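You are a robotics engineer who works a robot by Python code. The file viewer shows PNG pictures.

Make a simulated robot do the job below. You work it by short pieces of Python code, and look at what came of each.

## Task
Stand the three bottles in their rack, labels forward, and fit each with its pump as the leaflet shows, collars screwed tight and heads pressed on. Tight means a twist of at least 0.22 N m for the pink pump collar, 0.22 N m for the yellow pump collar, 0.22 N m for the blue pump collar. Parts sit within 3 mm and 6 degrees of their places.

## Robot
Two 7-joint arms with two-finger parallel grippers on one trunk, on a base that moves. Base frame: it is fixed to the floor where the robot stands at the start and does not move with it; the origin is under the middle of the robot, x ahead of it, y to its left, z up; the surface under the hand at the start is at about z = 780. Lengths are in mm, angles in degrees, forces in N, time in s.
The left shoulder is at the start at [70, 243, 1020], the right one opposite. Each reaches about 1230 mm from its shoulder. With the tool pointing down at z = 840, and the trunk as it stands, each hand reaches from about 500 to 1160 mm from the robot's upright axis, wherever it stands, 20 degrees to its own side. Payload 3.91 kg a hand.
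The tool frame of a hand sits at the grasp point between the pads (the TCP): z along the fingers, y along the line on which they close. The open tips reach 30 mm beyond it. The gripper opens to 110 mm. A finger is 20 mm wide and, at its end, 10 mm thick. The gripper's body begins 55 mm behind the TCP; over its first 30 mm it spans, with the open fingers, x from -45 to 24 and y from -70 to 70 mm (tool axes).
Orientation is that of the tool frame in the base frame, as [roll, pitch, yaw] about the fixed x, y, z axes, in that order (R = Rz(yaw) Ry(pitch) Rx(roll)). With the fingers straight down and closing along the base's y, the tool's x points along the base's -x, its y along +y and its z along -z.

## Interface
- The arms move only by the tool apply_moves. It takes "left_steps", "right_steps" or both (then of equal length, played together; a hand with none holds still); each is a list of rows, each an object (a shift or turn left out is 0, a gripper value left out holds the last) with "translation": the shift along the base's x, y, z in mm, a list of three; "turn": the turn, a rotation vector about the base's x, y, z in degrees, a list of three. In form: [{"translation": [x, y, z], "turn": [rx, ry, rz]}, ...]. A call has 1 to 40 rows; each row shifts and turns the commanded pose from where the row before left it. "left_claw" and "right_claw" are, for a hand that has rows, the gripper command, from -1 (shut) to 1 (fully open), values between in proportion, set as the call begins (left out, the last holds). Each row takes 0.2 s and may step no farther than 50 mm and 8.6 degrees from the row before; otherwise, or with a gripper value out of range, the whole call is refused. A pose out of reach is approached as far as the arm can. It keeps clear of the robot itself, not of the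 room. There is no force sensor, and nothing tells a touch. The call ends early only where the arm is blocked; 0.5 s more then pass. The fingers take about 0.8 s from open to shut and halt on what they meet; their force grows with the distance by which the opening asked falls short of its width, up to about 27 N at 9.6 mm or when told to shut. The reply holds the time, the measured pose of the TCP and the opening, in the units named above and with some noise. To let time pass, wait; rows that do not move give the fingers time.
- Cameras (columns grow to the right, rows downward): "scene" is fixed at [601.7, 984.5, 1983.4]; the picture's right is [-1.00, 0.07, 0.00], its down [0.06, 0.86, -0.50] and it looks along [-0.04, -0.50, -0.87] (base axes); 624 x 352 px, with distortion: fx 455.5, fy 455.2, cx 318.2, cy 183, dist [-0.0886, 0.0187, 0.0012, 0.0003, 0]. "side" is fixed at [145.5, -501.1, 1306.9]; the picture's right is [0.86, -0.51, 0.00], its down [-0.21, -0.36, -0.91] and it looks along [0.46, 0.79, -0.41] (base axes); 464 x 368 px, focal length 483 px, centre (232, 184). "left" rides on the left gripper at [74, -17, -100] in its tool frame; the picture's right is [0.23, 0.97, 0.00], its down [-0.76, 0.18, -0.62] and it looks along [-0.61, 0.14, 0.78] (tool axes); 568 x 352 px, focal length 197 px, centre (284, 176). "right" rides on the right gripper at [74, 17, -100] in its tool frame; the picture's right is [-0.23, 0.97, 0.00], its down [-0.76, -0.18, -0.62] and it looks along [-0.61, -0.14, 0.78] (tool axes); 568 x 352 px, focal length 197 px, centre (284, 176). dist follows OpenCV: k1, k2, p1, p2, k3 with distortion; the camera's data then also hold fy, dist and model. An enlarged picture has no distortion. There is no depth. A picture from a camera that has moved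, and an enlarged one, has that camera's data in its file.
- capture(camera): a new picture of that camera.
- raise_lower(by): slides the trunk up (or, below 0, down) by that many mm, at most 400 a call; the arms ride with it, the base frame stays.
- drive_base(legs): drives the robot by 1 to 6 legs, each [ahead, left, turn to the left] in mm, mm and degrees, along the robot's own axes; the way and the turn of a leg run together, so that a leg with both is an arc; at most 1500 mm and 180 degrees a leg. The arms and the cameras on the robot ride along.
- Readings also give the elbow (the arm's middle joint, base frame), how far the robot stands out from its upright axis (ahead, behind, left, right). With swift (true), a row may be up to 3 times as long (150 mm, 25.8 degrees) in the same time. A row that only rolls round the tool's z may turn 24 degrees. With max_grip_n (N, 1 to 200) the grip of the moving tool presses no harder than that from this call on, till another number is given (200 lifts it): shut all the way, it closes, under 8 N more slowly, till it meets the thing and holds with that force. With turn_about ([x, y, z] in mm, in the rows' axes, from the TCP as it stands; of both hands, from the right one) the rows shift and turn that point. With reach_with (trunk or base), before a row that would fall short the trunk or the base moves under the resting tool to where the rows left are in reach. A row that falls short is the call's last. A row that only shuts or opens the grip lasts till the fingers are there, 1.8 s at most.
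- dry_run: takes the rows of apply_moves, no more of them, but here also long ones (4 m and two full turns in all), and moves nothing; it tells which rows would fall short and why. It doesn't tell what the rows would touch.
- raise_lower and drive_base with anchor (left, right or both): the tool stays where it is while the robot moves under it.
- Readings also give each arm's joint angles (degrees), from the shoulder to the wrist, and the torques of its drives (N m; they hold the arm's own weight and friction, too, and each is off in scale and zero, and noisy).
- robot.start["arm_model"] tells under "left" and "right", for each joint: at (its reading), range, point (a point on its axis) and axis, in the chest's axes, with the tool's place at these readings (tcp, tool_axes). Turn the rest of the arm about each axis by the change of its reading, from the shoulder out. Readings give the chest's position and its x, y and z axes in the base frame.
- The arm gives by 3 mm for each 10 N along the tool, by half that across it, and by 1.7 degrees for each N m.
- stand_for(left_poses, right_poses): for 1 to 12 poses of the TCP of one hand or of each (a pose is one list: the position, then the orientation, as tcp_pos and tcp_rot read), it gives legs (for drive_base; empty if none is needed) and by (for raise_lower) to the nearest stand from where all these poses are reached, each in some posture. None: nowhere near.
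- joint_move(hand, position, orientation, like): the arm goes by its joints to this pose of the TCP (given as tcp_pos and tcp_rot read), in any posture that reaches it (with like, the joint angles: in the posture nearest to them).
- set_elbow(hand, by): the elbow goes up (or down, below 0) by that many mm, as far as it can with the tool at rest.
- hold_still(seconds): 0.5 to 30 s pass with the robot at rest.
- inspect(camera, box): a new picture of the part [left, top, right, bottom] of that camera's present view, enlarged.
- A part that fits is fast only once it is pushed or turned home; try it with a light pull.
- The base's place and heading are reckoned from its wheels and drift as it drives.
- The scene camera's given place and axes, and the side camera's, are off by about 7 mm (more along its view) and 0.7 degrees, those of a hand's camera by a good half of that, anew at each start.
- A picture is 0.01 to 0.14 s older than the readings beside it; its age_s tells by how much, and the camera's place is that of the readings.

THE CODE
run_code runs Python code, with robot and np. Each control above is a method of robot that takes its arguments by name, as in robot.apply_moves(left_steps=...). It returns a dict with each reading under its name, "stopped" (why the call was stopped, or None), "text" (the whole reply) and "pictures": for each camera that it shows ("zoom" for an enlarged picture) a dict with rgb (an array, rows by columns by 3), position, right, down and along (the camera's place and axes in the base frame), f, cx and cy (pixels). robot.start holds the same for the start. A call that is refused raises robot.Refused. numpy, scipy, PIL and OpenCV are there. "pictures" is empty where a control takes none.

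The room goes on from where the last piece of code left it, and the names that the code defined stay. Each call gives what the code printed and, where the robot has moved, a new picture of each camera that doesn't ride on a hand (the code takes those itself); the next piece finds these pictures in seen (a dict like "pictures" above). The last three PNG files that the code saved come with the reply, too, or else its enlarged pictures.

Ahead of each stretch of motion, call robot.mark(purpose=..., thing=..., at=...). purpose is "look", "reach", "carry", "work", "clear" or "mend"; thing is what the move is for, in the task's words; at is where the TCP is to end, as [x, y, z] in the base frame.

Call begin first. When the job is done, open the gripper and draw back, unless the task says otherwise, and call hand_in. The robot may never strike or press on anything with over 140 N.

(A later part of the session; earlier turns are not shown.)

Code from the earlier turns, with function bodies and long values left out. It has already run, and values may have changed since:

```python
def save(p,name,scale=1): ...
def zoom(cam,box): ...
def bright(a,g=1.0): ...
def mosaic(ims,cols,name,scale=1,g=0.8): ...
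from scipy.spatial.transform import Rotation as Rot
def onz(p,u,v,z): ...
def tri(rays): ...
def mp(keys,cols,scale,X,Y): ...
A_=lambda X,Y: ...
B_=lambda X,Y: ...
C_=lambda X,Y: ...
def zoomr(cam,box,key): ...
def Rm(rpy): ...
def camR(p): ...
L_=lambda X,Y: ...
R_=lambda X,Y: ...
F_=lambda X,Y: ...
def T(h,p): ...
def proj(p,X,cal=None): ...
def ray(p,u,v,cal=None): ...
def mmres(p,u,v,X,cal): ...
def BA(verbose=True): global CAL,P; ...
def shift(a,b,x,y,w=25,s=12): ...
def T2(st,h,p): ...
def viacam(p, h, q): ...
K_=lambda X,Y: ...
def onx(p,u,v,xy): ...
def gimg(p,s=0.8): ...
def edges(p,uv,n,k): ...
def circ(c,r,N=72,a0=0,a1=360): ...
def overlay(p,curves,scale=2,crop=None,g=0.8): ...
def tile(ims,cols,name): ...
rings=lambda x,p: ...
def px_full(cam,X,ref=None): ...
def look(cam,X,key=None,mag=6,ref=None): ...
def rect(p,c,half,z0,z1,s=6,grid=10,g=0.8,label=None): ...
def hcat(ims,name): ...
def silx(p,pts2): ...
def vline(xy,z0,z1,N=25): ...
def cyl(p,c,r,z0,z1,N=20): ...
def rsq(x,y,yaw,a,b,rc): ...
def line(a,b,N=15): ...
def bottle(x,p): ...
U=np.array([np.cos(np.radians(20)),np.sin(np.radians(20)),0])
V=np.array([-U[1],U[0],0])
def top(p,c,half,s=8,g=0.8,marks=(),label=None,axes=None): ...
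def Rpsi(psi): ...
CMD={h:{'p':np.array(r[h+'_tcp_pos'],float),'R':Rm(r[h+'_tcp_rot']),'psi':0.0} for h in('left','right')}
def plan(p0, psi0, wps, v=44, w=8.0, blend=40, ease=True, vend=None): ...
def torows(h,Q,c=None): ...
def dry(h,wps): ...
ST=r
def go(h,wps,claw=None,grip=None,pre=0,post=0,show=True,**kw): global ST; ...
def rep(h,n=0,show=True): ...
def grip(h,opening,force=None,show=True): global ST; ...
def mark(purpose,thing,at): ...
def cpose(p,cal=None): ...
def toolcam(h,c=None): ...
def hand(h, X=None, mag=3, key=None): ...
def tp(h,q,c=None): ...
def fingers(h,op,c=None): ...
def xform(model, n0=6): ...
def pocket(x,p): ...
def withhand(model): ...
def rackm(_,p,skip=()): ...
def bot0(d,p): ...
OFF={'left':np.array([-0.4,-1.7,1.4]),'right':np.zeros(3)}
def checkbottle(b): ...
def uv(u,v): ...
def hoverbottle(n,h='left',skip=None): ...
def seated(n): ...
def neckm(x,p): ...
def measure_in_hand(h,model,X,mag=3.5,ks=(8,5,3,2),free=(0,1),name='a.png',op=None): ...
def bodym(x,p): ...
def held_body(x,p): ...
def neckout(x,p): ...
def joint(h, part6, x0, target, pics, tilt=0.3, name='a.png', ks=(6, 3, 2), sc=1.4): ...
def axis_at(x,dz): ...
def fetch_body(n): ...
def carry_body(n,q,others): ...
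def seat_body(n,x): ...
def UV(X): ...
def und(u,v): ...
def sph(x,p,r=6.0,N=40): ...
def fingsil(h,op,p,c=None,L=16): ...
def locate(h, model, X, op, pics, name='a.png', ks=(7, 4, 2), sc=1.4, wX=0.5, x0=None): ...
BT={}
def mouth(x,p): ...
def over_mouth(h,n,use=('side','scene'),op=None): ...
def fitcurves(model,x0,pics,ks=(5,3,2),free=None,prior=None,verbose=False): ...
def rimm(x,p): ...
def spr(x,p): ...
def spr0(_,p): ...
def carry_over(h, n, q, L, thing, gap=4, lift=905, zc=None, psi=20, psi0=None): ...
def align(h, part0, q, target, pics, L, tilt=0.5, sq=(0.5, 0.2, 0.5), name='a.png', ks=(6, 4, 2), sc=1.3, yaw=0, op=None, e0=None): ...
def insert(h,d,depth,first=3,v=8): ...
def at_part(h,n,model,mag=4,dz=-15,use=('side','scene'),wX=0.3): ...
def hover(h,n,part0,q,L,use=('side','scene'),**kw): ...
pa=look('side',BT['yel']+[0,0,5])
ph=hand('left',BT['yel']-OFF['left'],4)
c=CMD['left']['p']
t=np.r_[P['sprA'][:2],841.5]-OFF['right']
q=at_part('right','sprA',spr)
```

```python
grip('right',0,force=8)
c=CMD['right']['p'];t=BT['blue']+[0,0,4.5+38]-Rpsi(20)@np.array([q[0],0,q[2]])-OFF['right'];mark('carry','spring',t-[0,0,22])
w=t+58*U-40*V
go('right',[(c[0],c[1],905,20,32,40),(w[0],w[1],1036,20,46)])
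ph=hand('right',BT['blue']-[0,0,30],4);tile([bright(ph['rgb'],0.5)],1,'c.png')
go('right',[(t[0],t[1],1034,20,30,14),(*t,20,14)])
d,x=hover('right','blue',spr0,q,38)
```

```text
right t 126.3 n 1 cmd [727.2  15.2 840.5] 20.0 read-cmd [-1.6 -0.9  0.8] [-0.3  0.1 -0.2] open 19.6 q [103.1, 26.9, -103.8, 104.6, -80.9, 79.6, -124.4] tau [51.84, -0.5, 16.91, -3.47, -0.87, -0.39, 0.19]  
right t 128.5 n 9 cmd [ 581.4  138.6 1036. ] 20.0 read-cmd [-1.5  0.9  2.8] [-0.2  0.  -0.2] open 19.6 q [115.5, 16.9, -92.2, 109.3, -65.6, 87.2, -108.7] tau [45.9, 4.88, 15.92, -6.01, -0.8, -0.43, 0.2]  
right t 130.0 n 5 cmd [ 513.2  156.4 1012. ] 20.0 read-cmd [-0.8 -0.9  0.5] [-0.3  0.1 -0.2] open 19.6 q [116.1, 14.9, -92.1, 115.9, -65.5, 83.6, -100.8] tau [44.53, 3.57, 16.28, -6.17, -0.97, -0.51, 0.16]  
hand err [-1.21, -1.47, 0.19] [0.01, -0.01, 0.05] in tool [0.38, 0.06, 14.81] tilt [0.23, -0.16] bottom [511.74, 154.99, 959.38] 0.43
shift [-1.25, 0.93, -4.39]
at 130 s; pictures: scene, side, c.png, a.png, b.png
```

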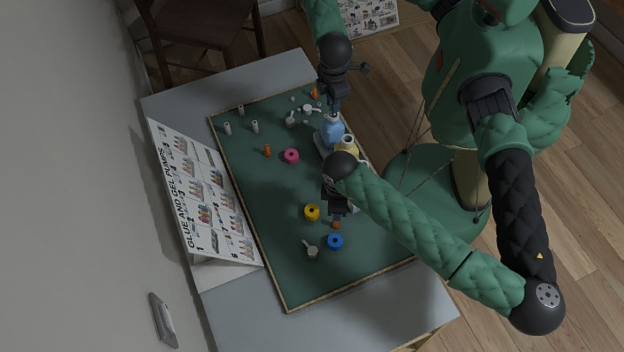

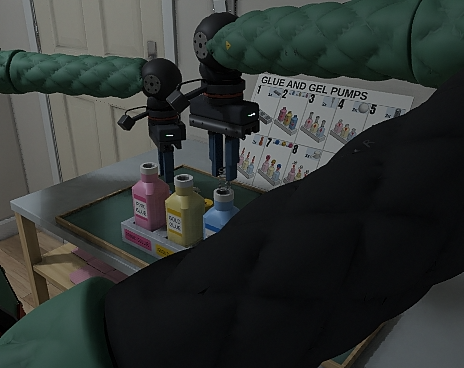

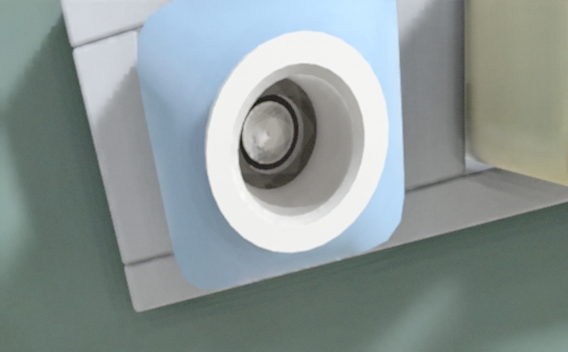

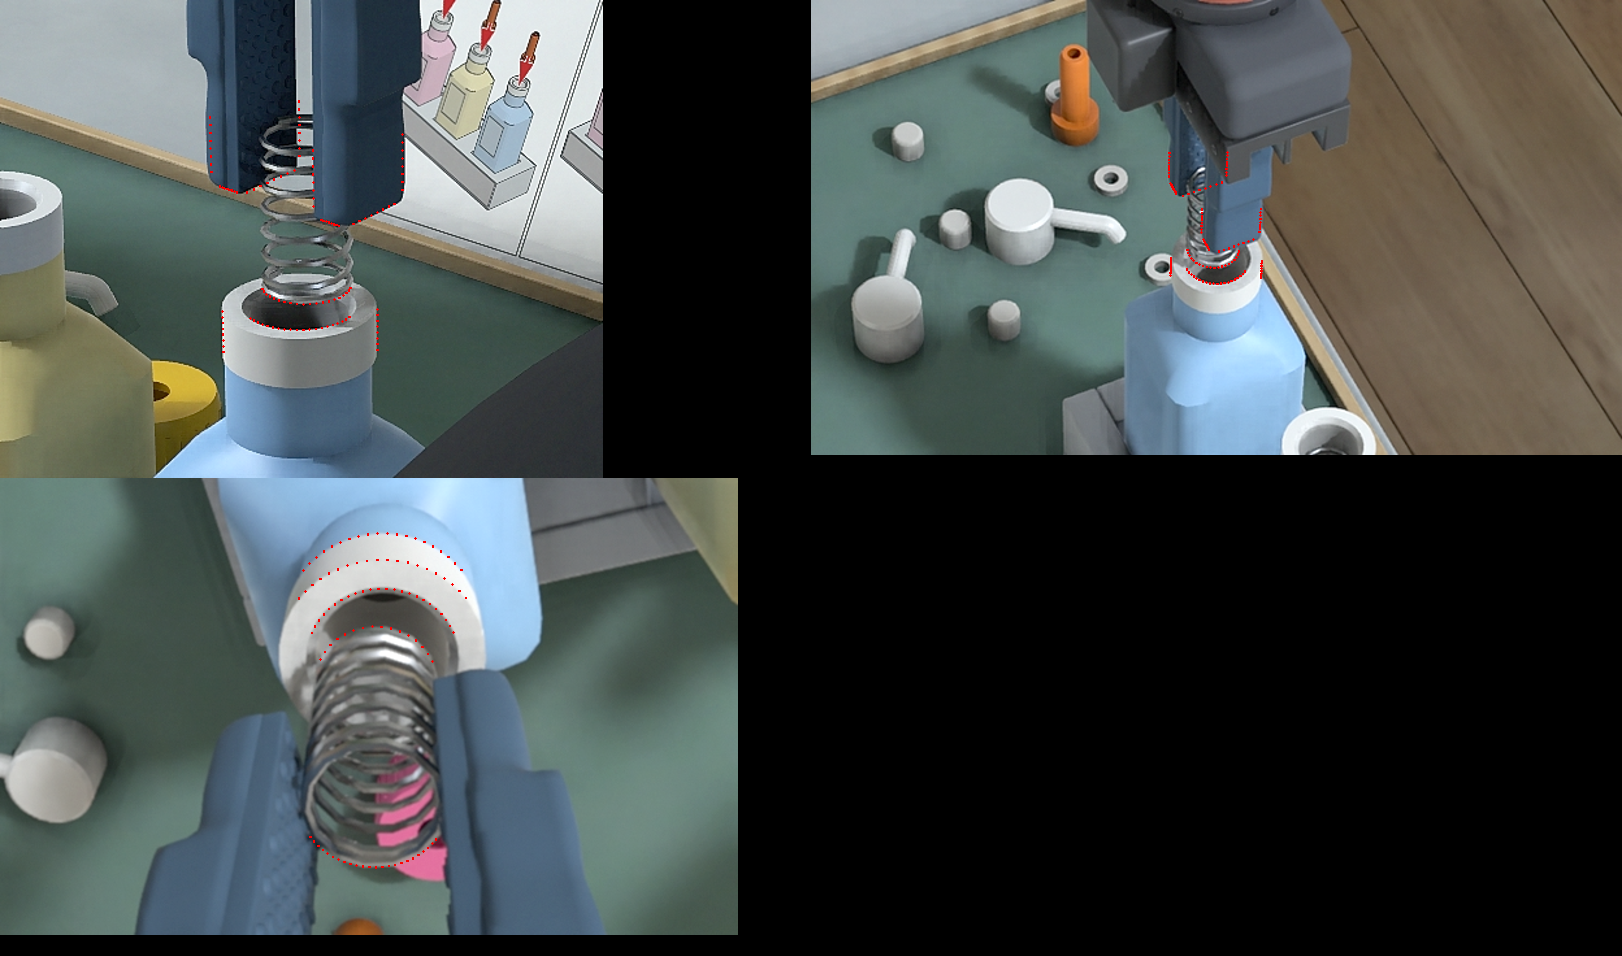

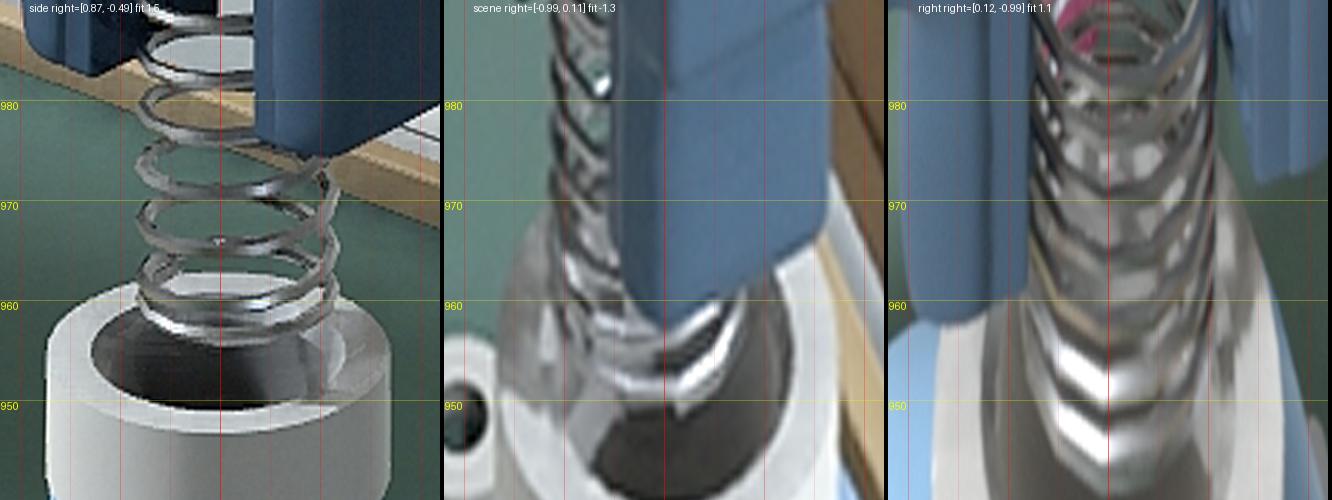

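```python
insert('right',[-1.5,1.0],24.2)
pa=look('side',BT['blue']+[0,0,5]);
mark('clear','spring',CMD['right']['p']);grip('right',36)
ph=hand('right',BT['blue']-OFF['right'],4)
tile([bright(pa['rgb']),bright(ph['rgb'],.6)],2,'b.png')
def pis(x,p):
    o=cpose(p)[0];a=np.degrees(np.arctan2(o[1]-x[1],o[0]-x[0]))
    return [circ(x[:3],2.75,16),circ([x[0],x[1],x[2]-50],10.7,20,a-75,a+75)]+cyl(p,x,6.5,x[2]-32,x[2]-5,10)+cyl(p,x,10.7,x[2]-48,x[2]-40,5)
for n in('pisA','pisB','pisC'): P[n][2]=837.4
OFF['right']=np.array([-1.5,-0.5,0.6])
c=CMD['right']['p'];t=np.r_[P['pisC'][:2],845]-OFF['right'];mark('reach','piston',t)
go('right',[(c[0],c[1],1012,20,28,14),(c[0]+18,c[1]-80,1008,20,46,45),(t[0],t[1],905,20,46,35),(*t,20,22)])
q=at_part('right','pisC',pis)
```

```text
right t 131.3 n 5 cmd [511.7 157.4 987.8] 20.0 read-cmd [-1.1 -0.3  1.9] [-0.3  0.1 -0.2] open 19.6 q [115.1, 14.5, -93.6, 116.8, -67.2, 82.0, -100.0] tau [45.83, 4.69, 15.13, -6.08, -0.98, -0.39, 0.2]  
right t 131.9 n 1 cmd [511.7 157.4 987.8] 20.0 read-cmd [-0.5 -0.2  3.3] [-0.3  0.1 -0.2] open 35.5 q [115.1, 14.5, -93.5, 116.7, -67.1, 82.1, -100.1] tau [45.62, 4.29, 15.37, -6.09, -0.99, -0.32, 0.27]  
right t 134.3 n 10 cmd [554.  -56.1 844.4] 20.0 read-cmd [-2.4 -2.1  1. ] [-0.2  0.2 -0.2] open 35.5 q [105.8, 38.4, -103.9, 129.8, -83.2, 79.2, -110.7] tau [44.32, -2.52, 14.63, -3.36, -1.02, -0.25, 0.31]  
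hand err [-1.82, -0.9, 1.1] thing [552.62, -56.06, 837.39] in tool [-0.77, 0.69, 8.1] 0.36 156
at 134 s; pictures: scene, side, b.png, a.png
```

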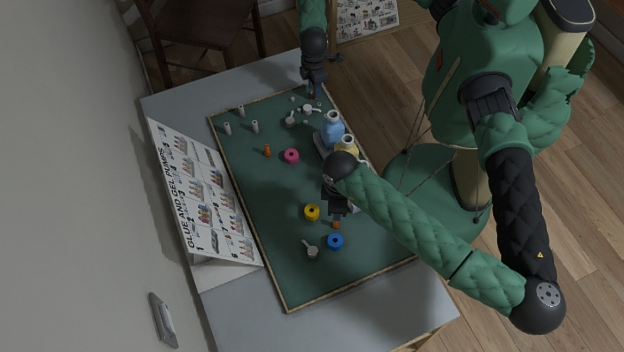

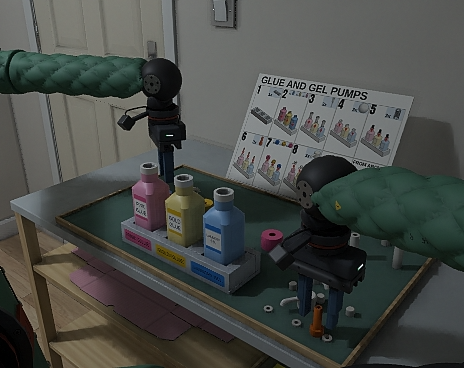

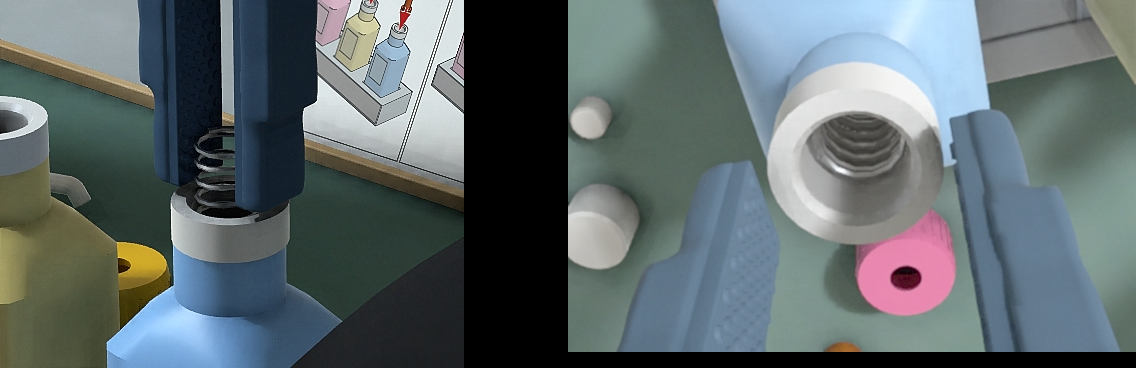

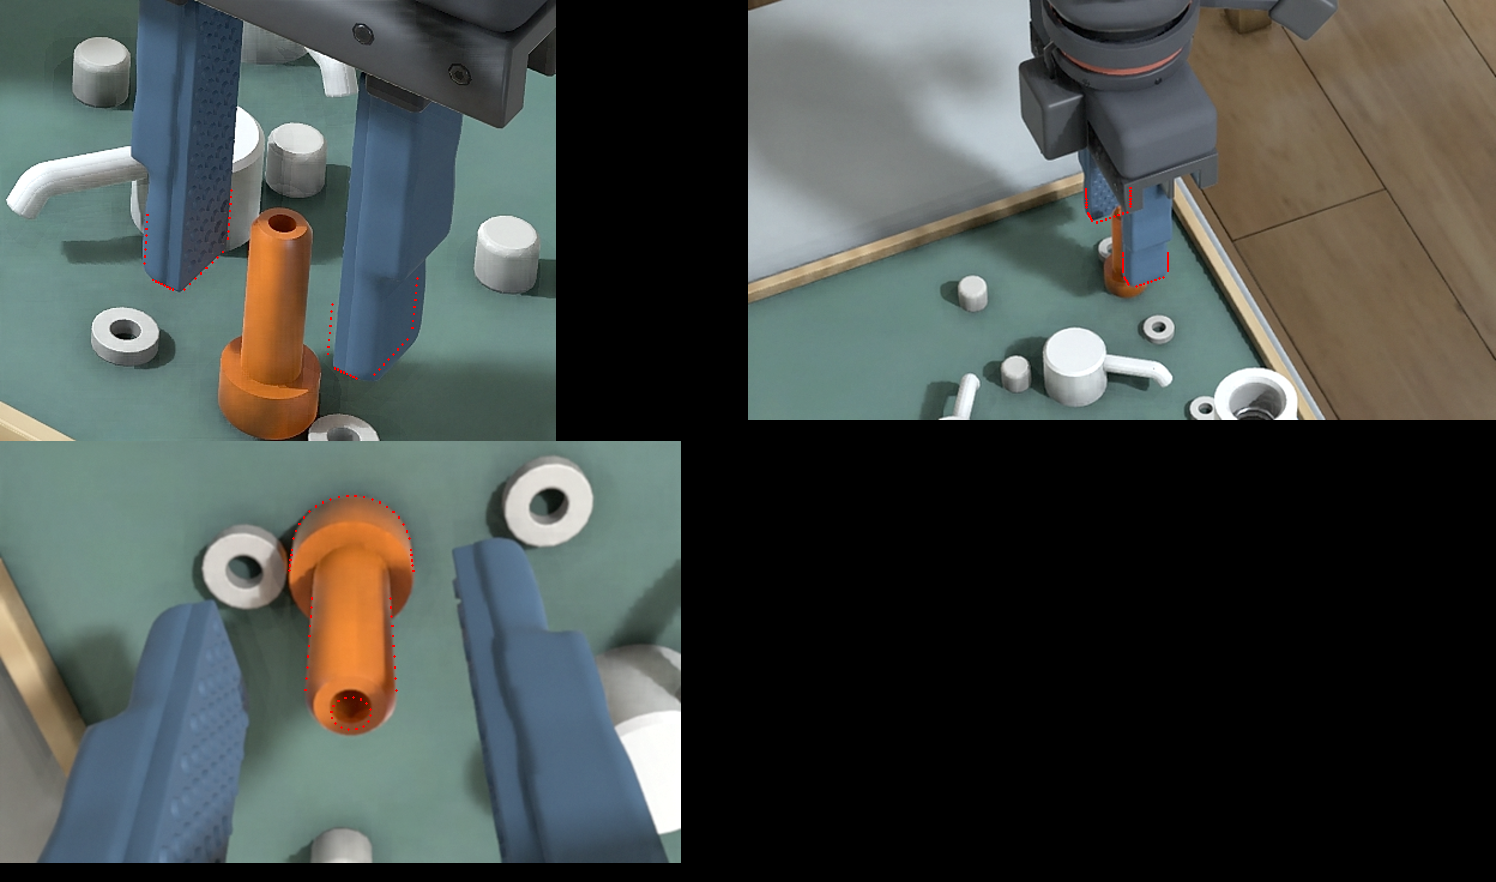

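```python
def pis0(_,p):
    o=cpose(p)[0];a=np.degrees(np.arctan2(o[1],o[0]))
    if p['cam'] in('left','right'): return [circ([0,0,0],2.75,16),circ([0,0,-38],10.7,20,a-60,a+60),circ([0,0,-48.6],10.7,20,a-60,a+60)]
    return cyl(p,[0,0],10.7,-48,-39,8)+cyl(p,[0,0],6.5,-33,-26,5)+([circ([0,0,-38],10.7,14,a-60,a+60)])
def pis(x,p): 
    q=dict(p);o,Rc=cpose(p);q['pose']=(o-x[:3],Rc);return [c+x[:3] for c in pis0(None,q)]
grip('right',0,force=10)
ph=hand('right',tp('right',[0,0,25]),4);x,e,m=fitcurves(pis,tp('right',[0,0,8.1]),[ph],ks=(6,4,2),free=[0,1]);q=(x-CMD['right']['p'])@CMD['right']['R'];print(q,e)
tile([overlay(ph,pis(x,ph),1.2)],1,'c.png')
carry_over('right','blue',q,50,'piston')
d,x=hover('right','blue',pis0,q,50)
```

```text
right t 136.5 n 1 cmd [554.  -56.1 844.4] 20.0 read-cmd [-2.  -1.2  1.8] [-0.3 -0.  -0.1] open 12.6 q [105.8, 38.4, -103.8, 129.8, -83.2, 79.3, -110.6] tau [42.99, -2.84, 14.68, -2.61, -1.07, -0.49, 0.29]  
[-0.   0.1  8.1] 0.29491304892588466
right t 139.2 n 11 cmd [ 512.   156.4 1016.5] 20.0 read-cmd [-1.4 -2.7  1.4] [-0.3 -0.  -0.1] open 12.6 q [116.7, 14.9, -92.1, 115.8, -64.9, 83.5, -101.0] tau [44.46, 3.17, 15.56, -6.05, -0.94, -0.44, 0.32]  
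hand err [-1.66, -1.21, 0.51] [-0.09, -0.0, 0.03] in tool [-0.07, 0.02, 8.72] tilt [0.22, -0.36] bottom [510.68, 155.42, 958.29] 0.29
shift [-0.18, 0.5, -3.3]
at 139 s; pictures: scene, side, c.png, a.png, b.png
```

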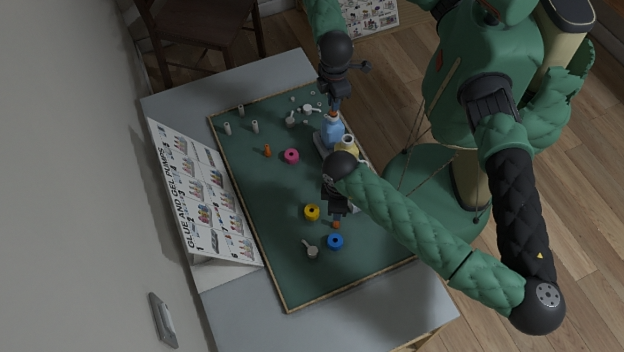

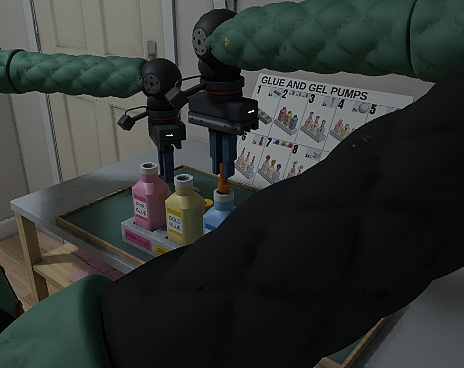

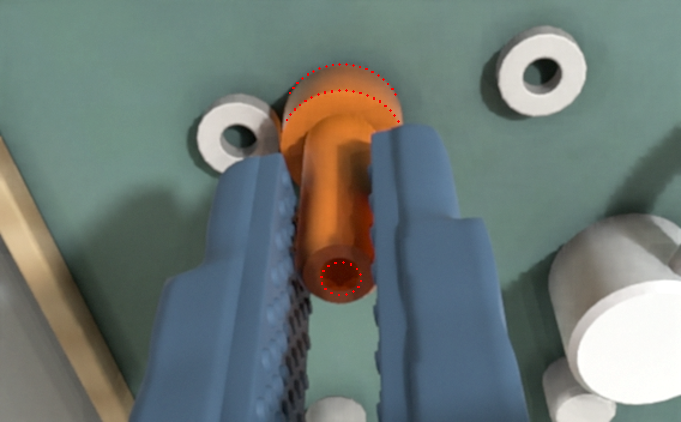

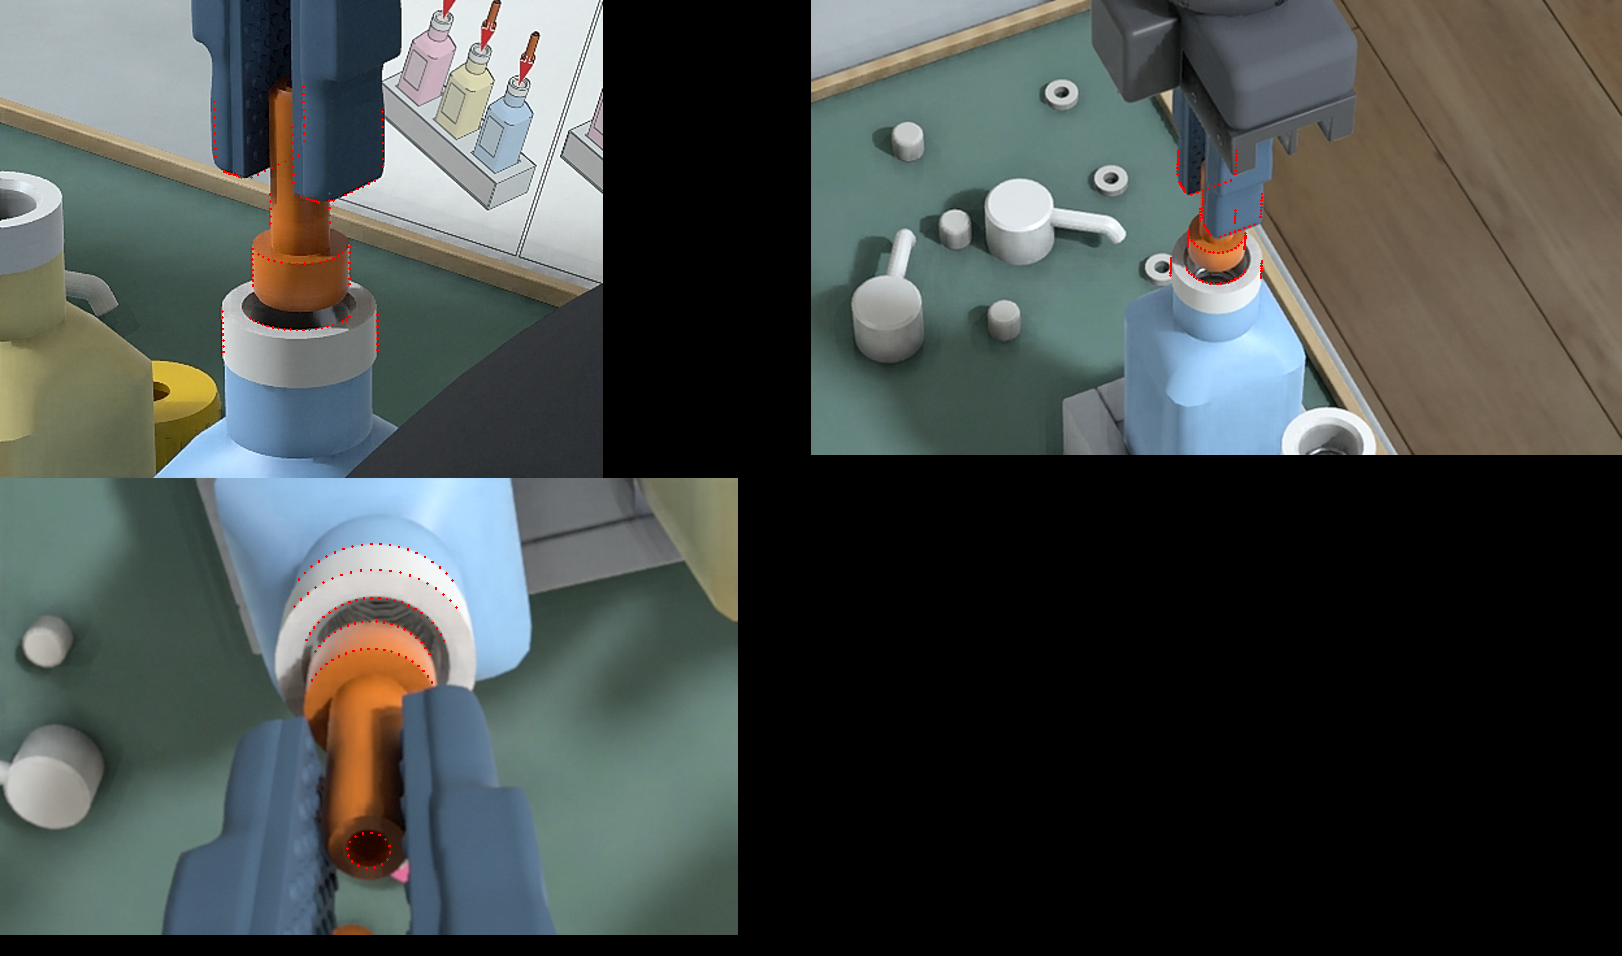

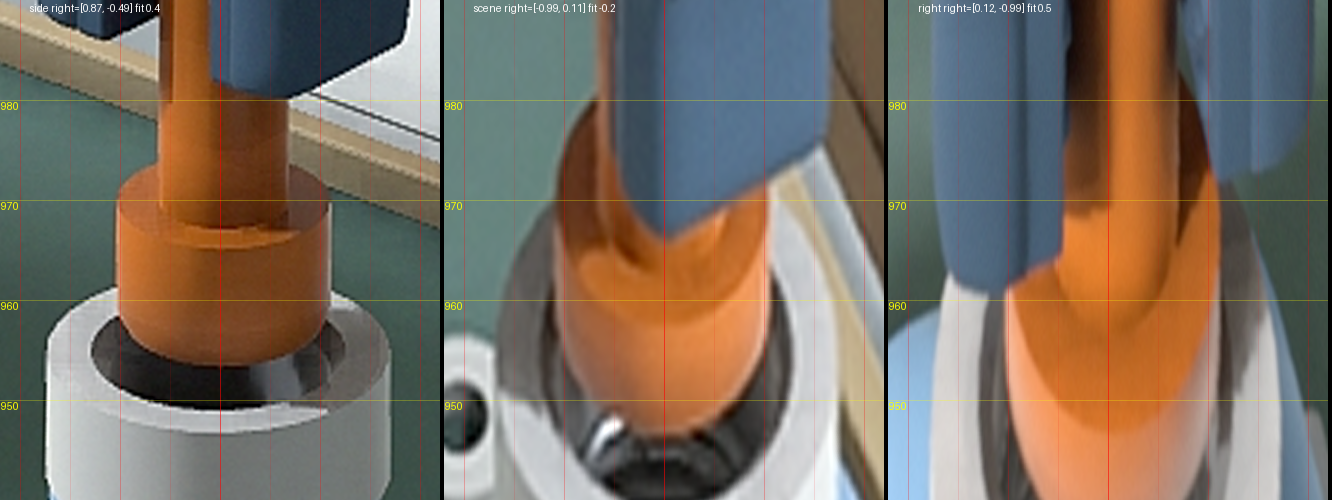

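```python
insert('right',[-0.25,0.5],3.3+12.5,v=6)
pa=look('side',BT['blue']+[0,0,15]);
mark('clear','piston',CMD['right']['p']);grip('right',36)
pa2=look('side',BT['blue']+[0,0,15]);ph=hand('right',BT['blue']+[0,0,15]-OFF['right'],4)
hcat([rect(pa,BT['blue'],25,935,1005,7),rect(pa2,BT['blue'],25,935,1005,7),bright(ph['rgb'])],'a.png')
```

```text
right t 140.4 n 4 cmd [ 511.7  156.9 1000.7] 20.0 read-cmd [-1.3  0.3  2.9] [-0.3 -0.  -0.1] open 12.6 q [116.4, 14.6, -93.3, 116.3, -65.7, 82.2, -100.7] tau [44.27, 4.89, 15.95, -5.6, -1.01, -0.48, 0.26]  
right t 140.9 n 1 cmd [ 511.7  156.9 1000.7] 20.0 read-cmd [-1.7 -0.2  2.6] [-0.4  0.1 -0.1] open 36.7 q [116.3, 14.6, -93.3, 116.3, -65.7, 82.3, -100.7] tau [44.82, 4.99, 16.1, -6.01, -0.98, -0.26, 0.25]
at 141 s; pictures: scene, side, a.png
```

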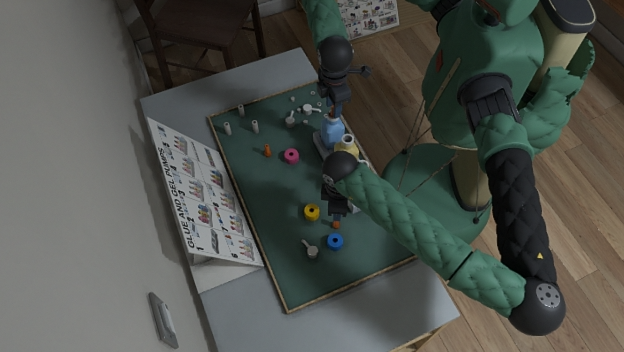

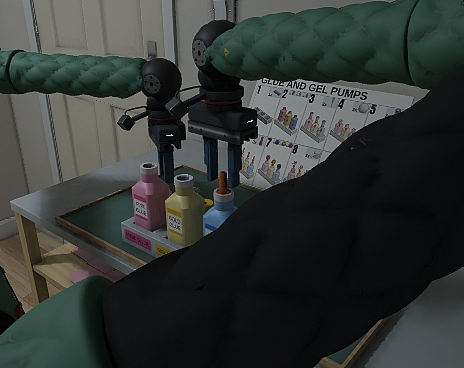

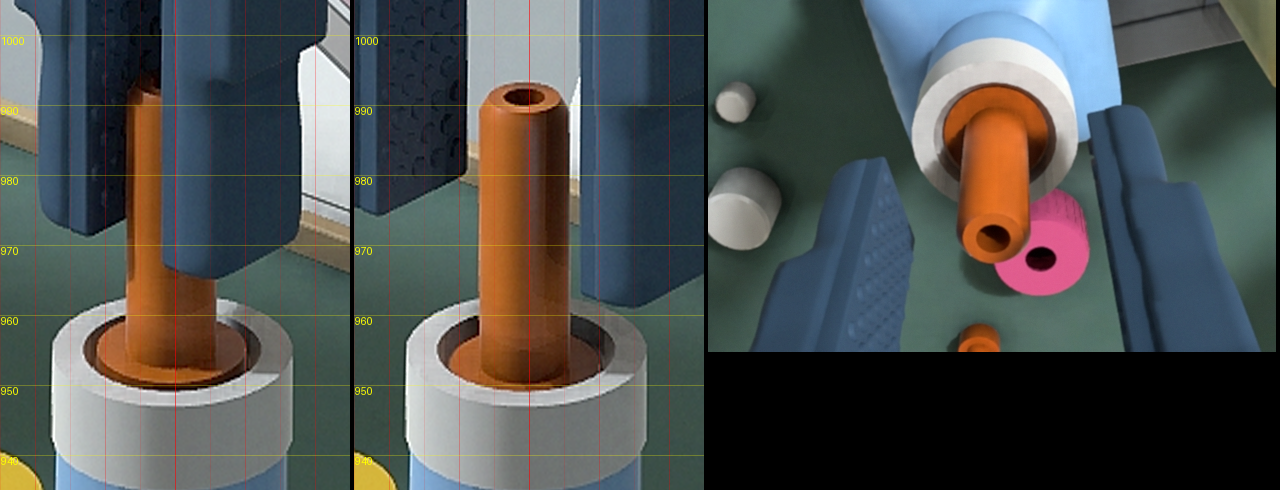

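```python
c=CMD['right']['p'];t=np.r_[P['pisA'][:2],845]-OFF['right'];mark('reach','piston',t)
go('right',[(c[0],c[1],1042,20,28,12),(c[0]+90,c[1]+5,1035,20,46,45),(t[0],t[1],905,20,46,35),(*t,20,22)])
q=at_part('right','pisA',pis,use=('scene',))
```

```text
right t 143.5 n 11 cmd [716.3 170.2 844.4] 20.0 read-cmd [-2.6 -1.8  1.2] [-0.1  0.1 -0.1] open 36.7 q [103.3, 11.5, -103.1, 95.4, -78.1, 78.4, -118.6] tau [54.22, 3.37, 18.05, -4.59, -0.97, -0.4, 0.15]  
hand err [-2.74, 0.3, 1.61] thing [714.97, 170.02, 837.34] in tool [-1.21, -0.94, 8.66] 0.43 113
at 144 s; pictures: scene, side, a.png
```

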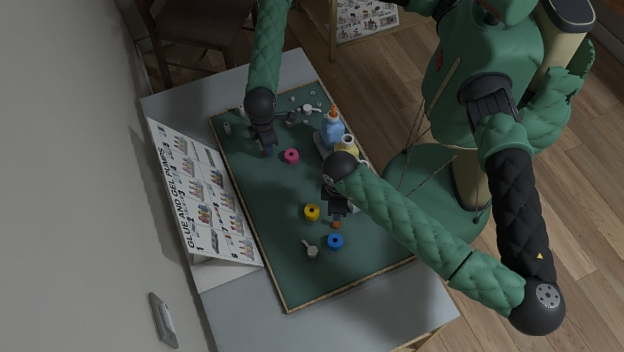

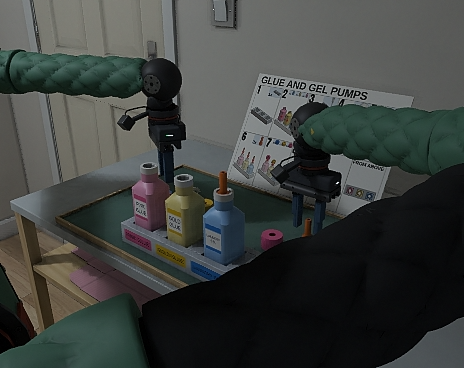

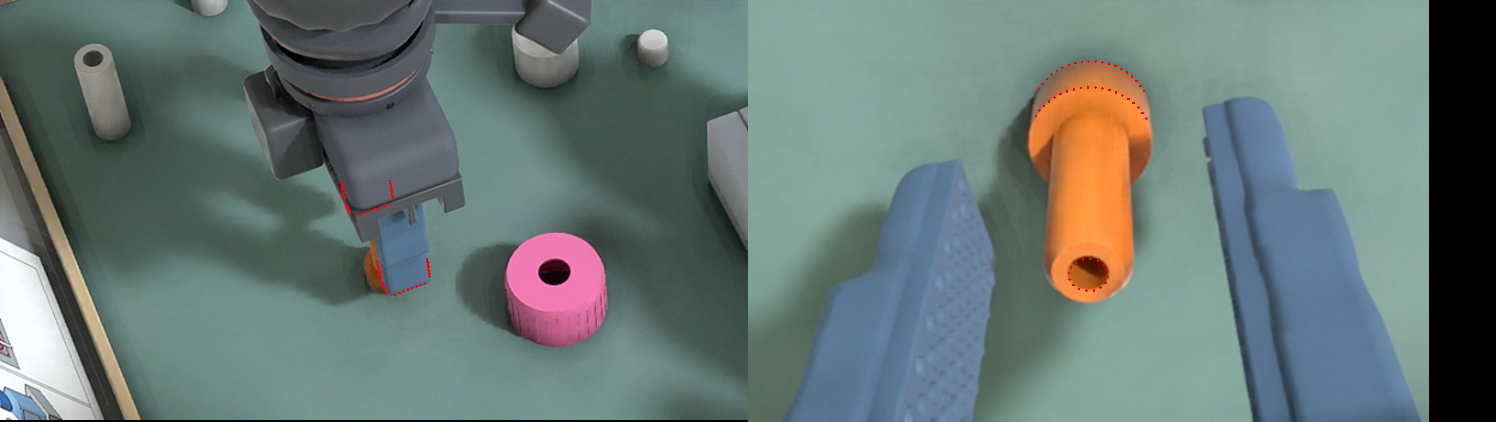

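```python
def regrip_measure(h,model,q):
    ph=hand(h,tp(h,[0,0,25]),4);x,e,m=fitcurves(model,tp(h,[q[0],0,q[2]]),[ph],ks=(6,4,2),free=[0,1]);q=(x[:3]-CMD[h]['p'])@CMD[h]['R'];print('held at',q,round(e,2));return q
grip('right',0,force=10)
q=regrip_measure('right',pis,q)
carry_over('right','yel',q,50,'piston')
d,x=hover('right','yel',pis0,q,50)
```

```text
right t 145.7 n 1 cmd [716.3 170.2 844.4] 20.0 read-cmd [-2.7  0.2  2.6] [-0.1  0.1 -0.1] open 12.1 q [103.3, 11.5, -103.0, 95.4, -78.0, 78.5, -118.6] tau [53.05, 4.34, 17.14, -3.99, -1.04, -0.34, 0.15]  
held at [-1.3 -0.2  8.7] 0.26
right t 148.5 n 12 cmd [ 478.6  246.6 1017. ] 20.0 read-cmd [-0.7 -0.7  2.7] [-0.1  0.1 -0.1] open 12.1 q [117.2, 4.8, -90.6, 110.1, -64.2, 82.4, -96.4] tau [43.83, 9.63, 16.26, -6.15, -0.84, -0.33, 0.21]  
hand err [-1.03, 0.52, 1.61] [0.01, -0.13, 0.0] in tool [-1.05, 0.03, 8.6] tilt [0.08, -0.34] bottom [478.84, 247.58, 959.99] 0.48
shift [-0.58, -1.04, -5.08]
at 148 s; pictures: scene, side, a.png, b.png
```

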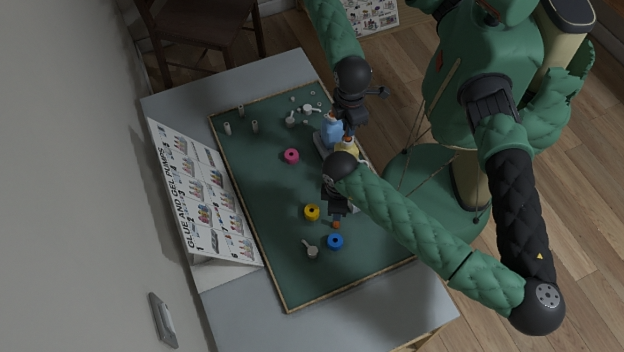

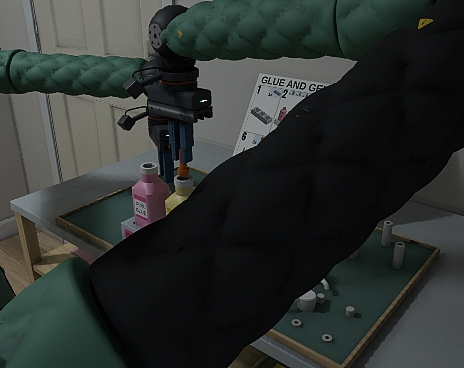

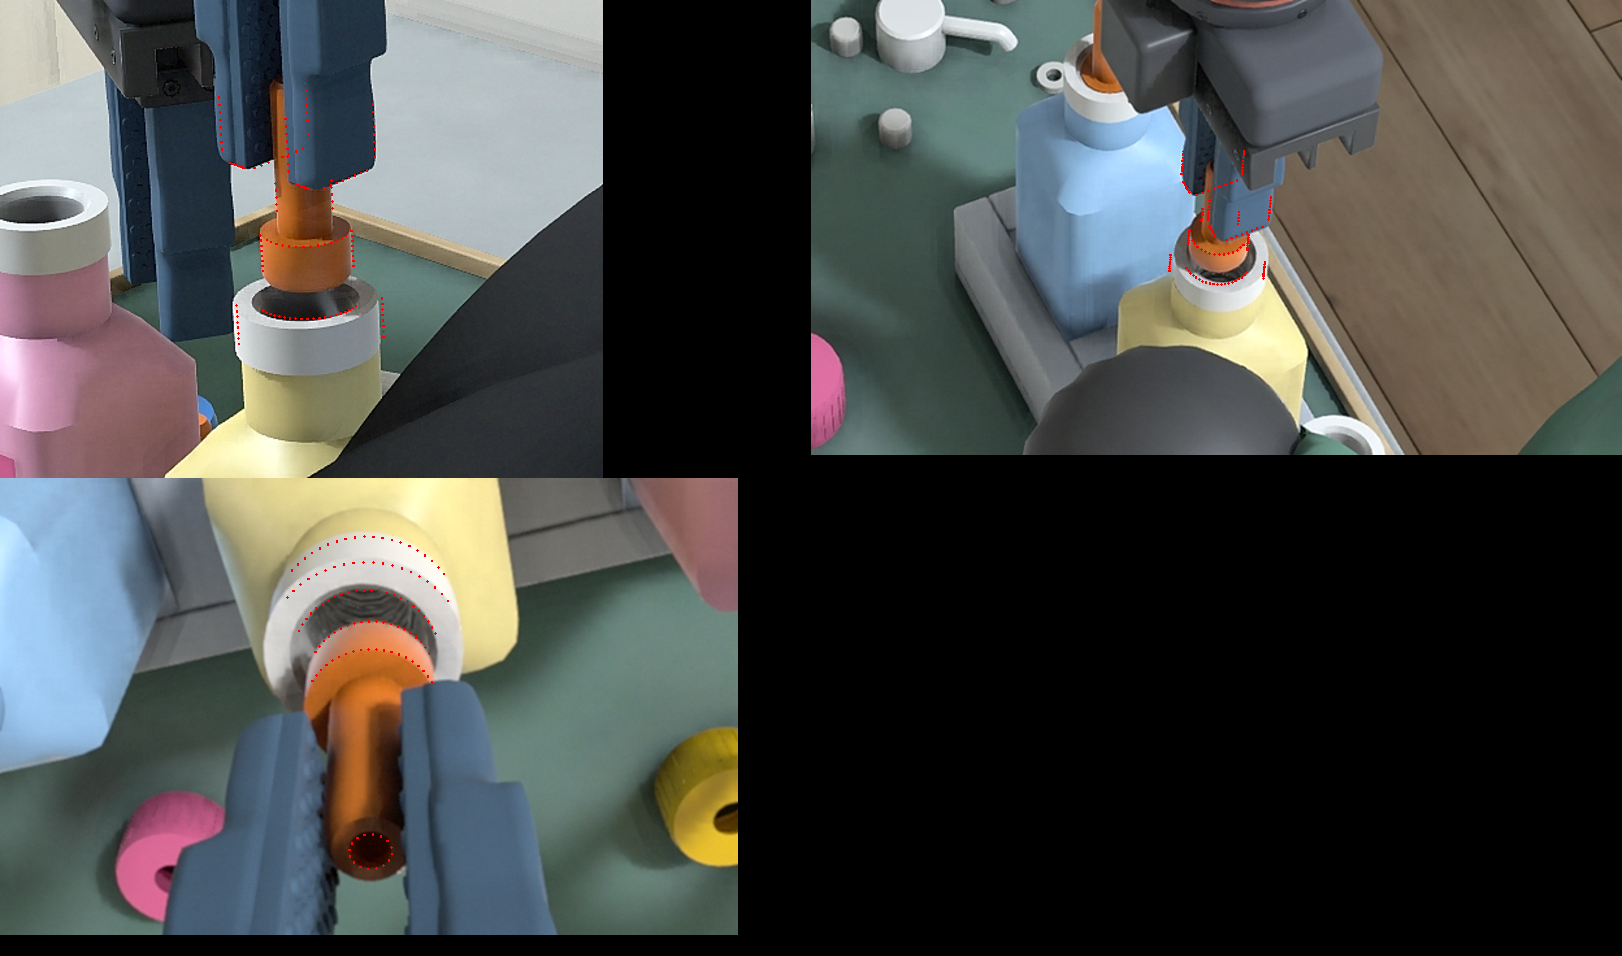

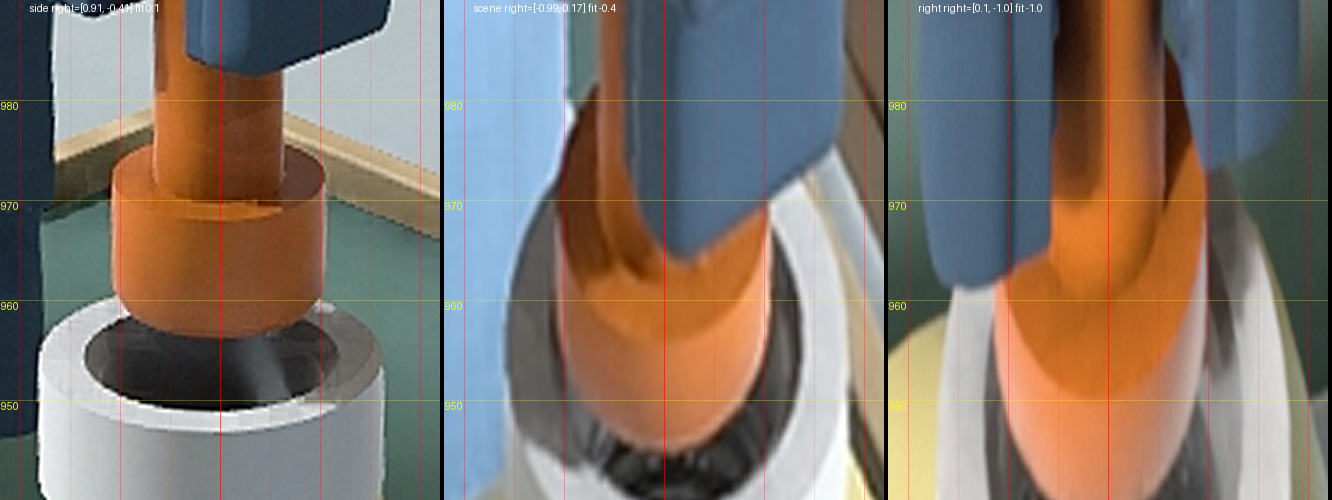

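```python
def align(h,part0,q,X,target,pics,L,tilt=0.5,sq=(0.5,0.2,0.5),name='a.png',ks=(6,4,2),sc=1.3,yaw=0,op=None,e0=None,wX=0.7):
    p6=xform(part0);op=op or ST[h+'_opening']+0.5;C={k:np.copy(v) for k,v in CMD[h].items()}
    fs={id(p):fingsil(h,op,p) for p in pics if 'cmd' not in p}
    def pose(x):
        Rd=Rot.from_rotvec(np.radians(x[3:6])).as_matrix();return np.r_[C['p']+x[:3]+Rd@C['R']@x[6:9],x[3:5]+x[9:11],yaw],Rd
    def inner(x,p):
        xx,Rd=pose(x)
        return p6(xx,p)+target(X+[x[11],x[12],0],p)+([] if 'cmd' in p else [(c-C['p'])@Rd.T+C['p']+x[:3] for c in fs[id(p)]])
    mm=lambda x,p:withhand(lambda _,pp:inner(x,pp))(x,p)
    e0=(OFF[h]+np.array(ST[h+'_tcp_pos'])-C['p'])/2 if e0 is None else e0
    x,e,m=fitcurves(mm,np.r_[e0,0,0,0,q,0,0,0,0],pics,ks=ks,prior=lambda x:np.r_[(x[:3]-e0)/1.0,x[3:6]/.1,(x[6:9]-q)/np.array(sq)*2,x[9:11]/tilt*2,x[11:13]/wX])
    if name: tile([overlay(p,mm(x,p),sc) for p in pics],2,name)
    xx,_=pose(x);bot=xx[:3]+Rot.from_rotvec(np.radians([xx[3],xx[4],0])).apply([0,0,-L])
    print('hand err',x[:3].round(2).tolist(),x[3:6].round(2).tolist(),'in tool',x[6:9].round(2).tolist(),'tilt',xx[3:5].round(2).tolist(),'bottom',bot.round(2).tolist(),'target moved',x[11:].round(2).tolist(),round(e,2));return x,bot,X+[x[11],x[12],0]
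def hover(h,n,part0,q,L,use=('side','scene'),target=None,zr=(940,990),half=22,dzp=15,mag=4,**kw):
    X=BT[n];pics=[look(k,X+[0,0,dzp]) for k in use]+[hand(h,X+[0,0,dzp]-OFF[h],mag)]
    x,bot,X=align(h,part0,np.array([q[0],0,q[2]]),X,target or mouth,pics,L,**kw);BT[n]=X;d=X-bot;print('shift',d.round(2).tolist())
    o=[]
    for p in pics:
        if 'cmd' in p:
            p=dict(p);oo,Rc=cpose(p);p['pose']=(oo+x[:3],Rc)
        e=X[:2]-cpose(p)[0][:2];e/=np.linalg.norm(e);e=np.array([e[1],-e[0]]);o.append(rect(p,X,half,*zr,10,label='%s right=%s fit %.1f'%(p['cam'],e.round(2).tolist(),-d[:2]@e)))
    hcat(o,'b.png');return d,x
d,x=hover('right','yel',pis0,q,50,name=None)
```

```text
hand err [-1.25, 0.5, 1.56] [-0.02, 0.07, 0.03] in tool [-1.16, 0.0, 8.65] tilt [-0.1, -0.16] bottom [478.54, 247.42, 959.88] target moved [-1.25, -0.69] 0.3
shift [-1.53, -1.56, -4.98]
at 148 s; pictures: b.png
```

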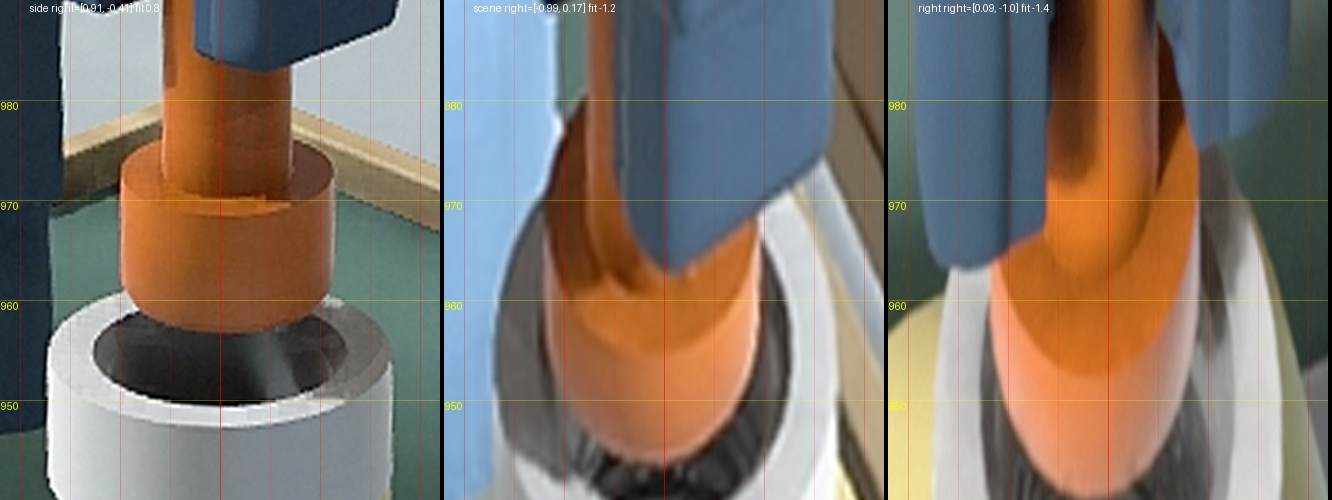

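```python
insert('right',[-1.35,-1.45],5.0+12.5,v=6)
mark('clear','piston',[735,20,1000]);grip('right',50)
pa2=look('side',BT['yel']+[0,0,15]);ph=hand('right',BT['yel']+[0,0,15]-OFF['right'],4)
hcat([rect(pa2,BT['yel'],25,935,1005,7),bright(ph['rgb'])],'b.png')
c=CMD['right']['p']
go('right',[(c[0],c[1],1045,20,28,12),(c[0]+110,c[1]-30,1048,20,46,50),(735,20,1000,20,46)])
t=np.r_[P['pisB'][:2],845]-OFF['left'];mark('reach','piston',t)
go('left',[(*t,-10,22)])
q=at_part('left','pisB',pis,use=('scene',))
```

```text
right t 149.8 n 5 cmd [477.2 245.2 999.5] 20.0 read-cmd [-0.8 -0.6  2.3] [-0.   0.1 -0.1] open 12.1 q [116.6, 4.9, -92.0, 111.3, -65.3, 80.8, -95.9] tau [43.11, 8.29, 15.64, -5.99, -1.07, -0.31, 0.23]  
right t 150.5 n 1 cmd [477.2 245.2 999.5] 20.0 read-cmd [-0.8 -0.5  1.8] [-0.2  0.2 -0.1] open 50.2 q [116.6, 4.8, -92.0, 111.3, -65.2, 80.9, -95.9] tau [43.78, 8.93, 16.43, -6.13, -1.11, -0.28, 0.2]  
right t 153.5 n 12 cmd [ 735.   20. 1000.] 20.0 read-cmd [-1.2 -2.1  2.9] [-0.2  0.2 -0.1] open 50.2 q [110.9, 26.5, -96.9, 100.0, -71.3, 89.2, -127.6] tau [51.35, -0.36, 17.58, -4.48, -1.05, -0.33, 0.22]  
left t 154.8 n 4 cmd [521.8 432.9 844.1] -10.0 read-cmd [-2.7 -0.1  0.1] [0.1 0.3 0.1] open 35.5 q [-34.8, 98.2, 34.8, 133.5, 94.5, -84.9, 38.2] tau [18.84, 27.4, 15.34, -1.33, -0.03, -0.08, -0.01]  
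hand err [-2.76, 0.16, 0.41] thing [521.24, 432.61, 837.37] in tool [-2.23, 0.02, 7.15] 0.45 92
at 155 s; pictures: scene, side, b.png, a.png
```

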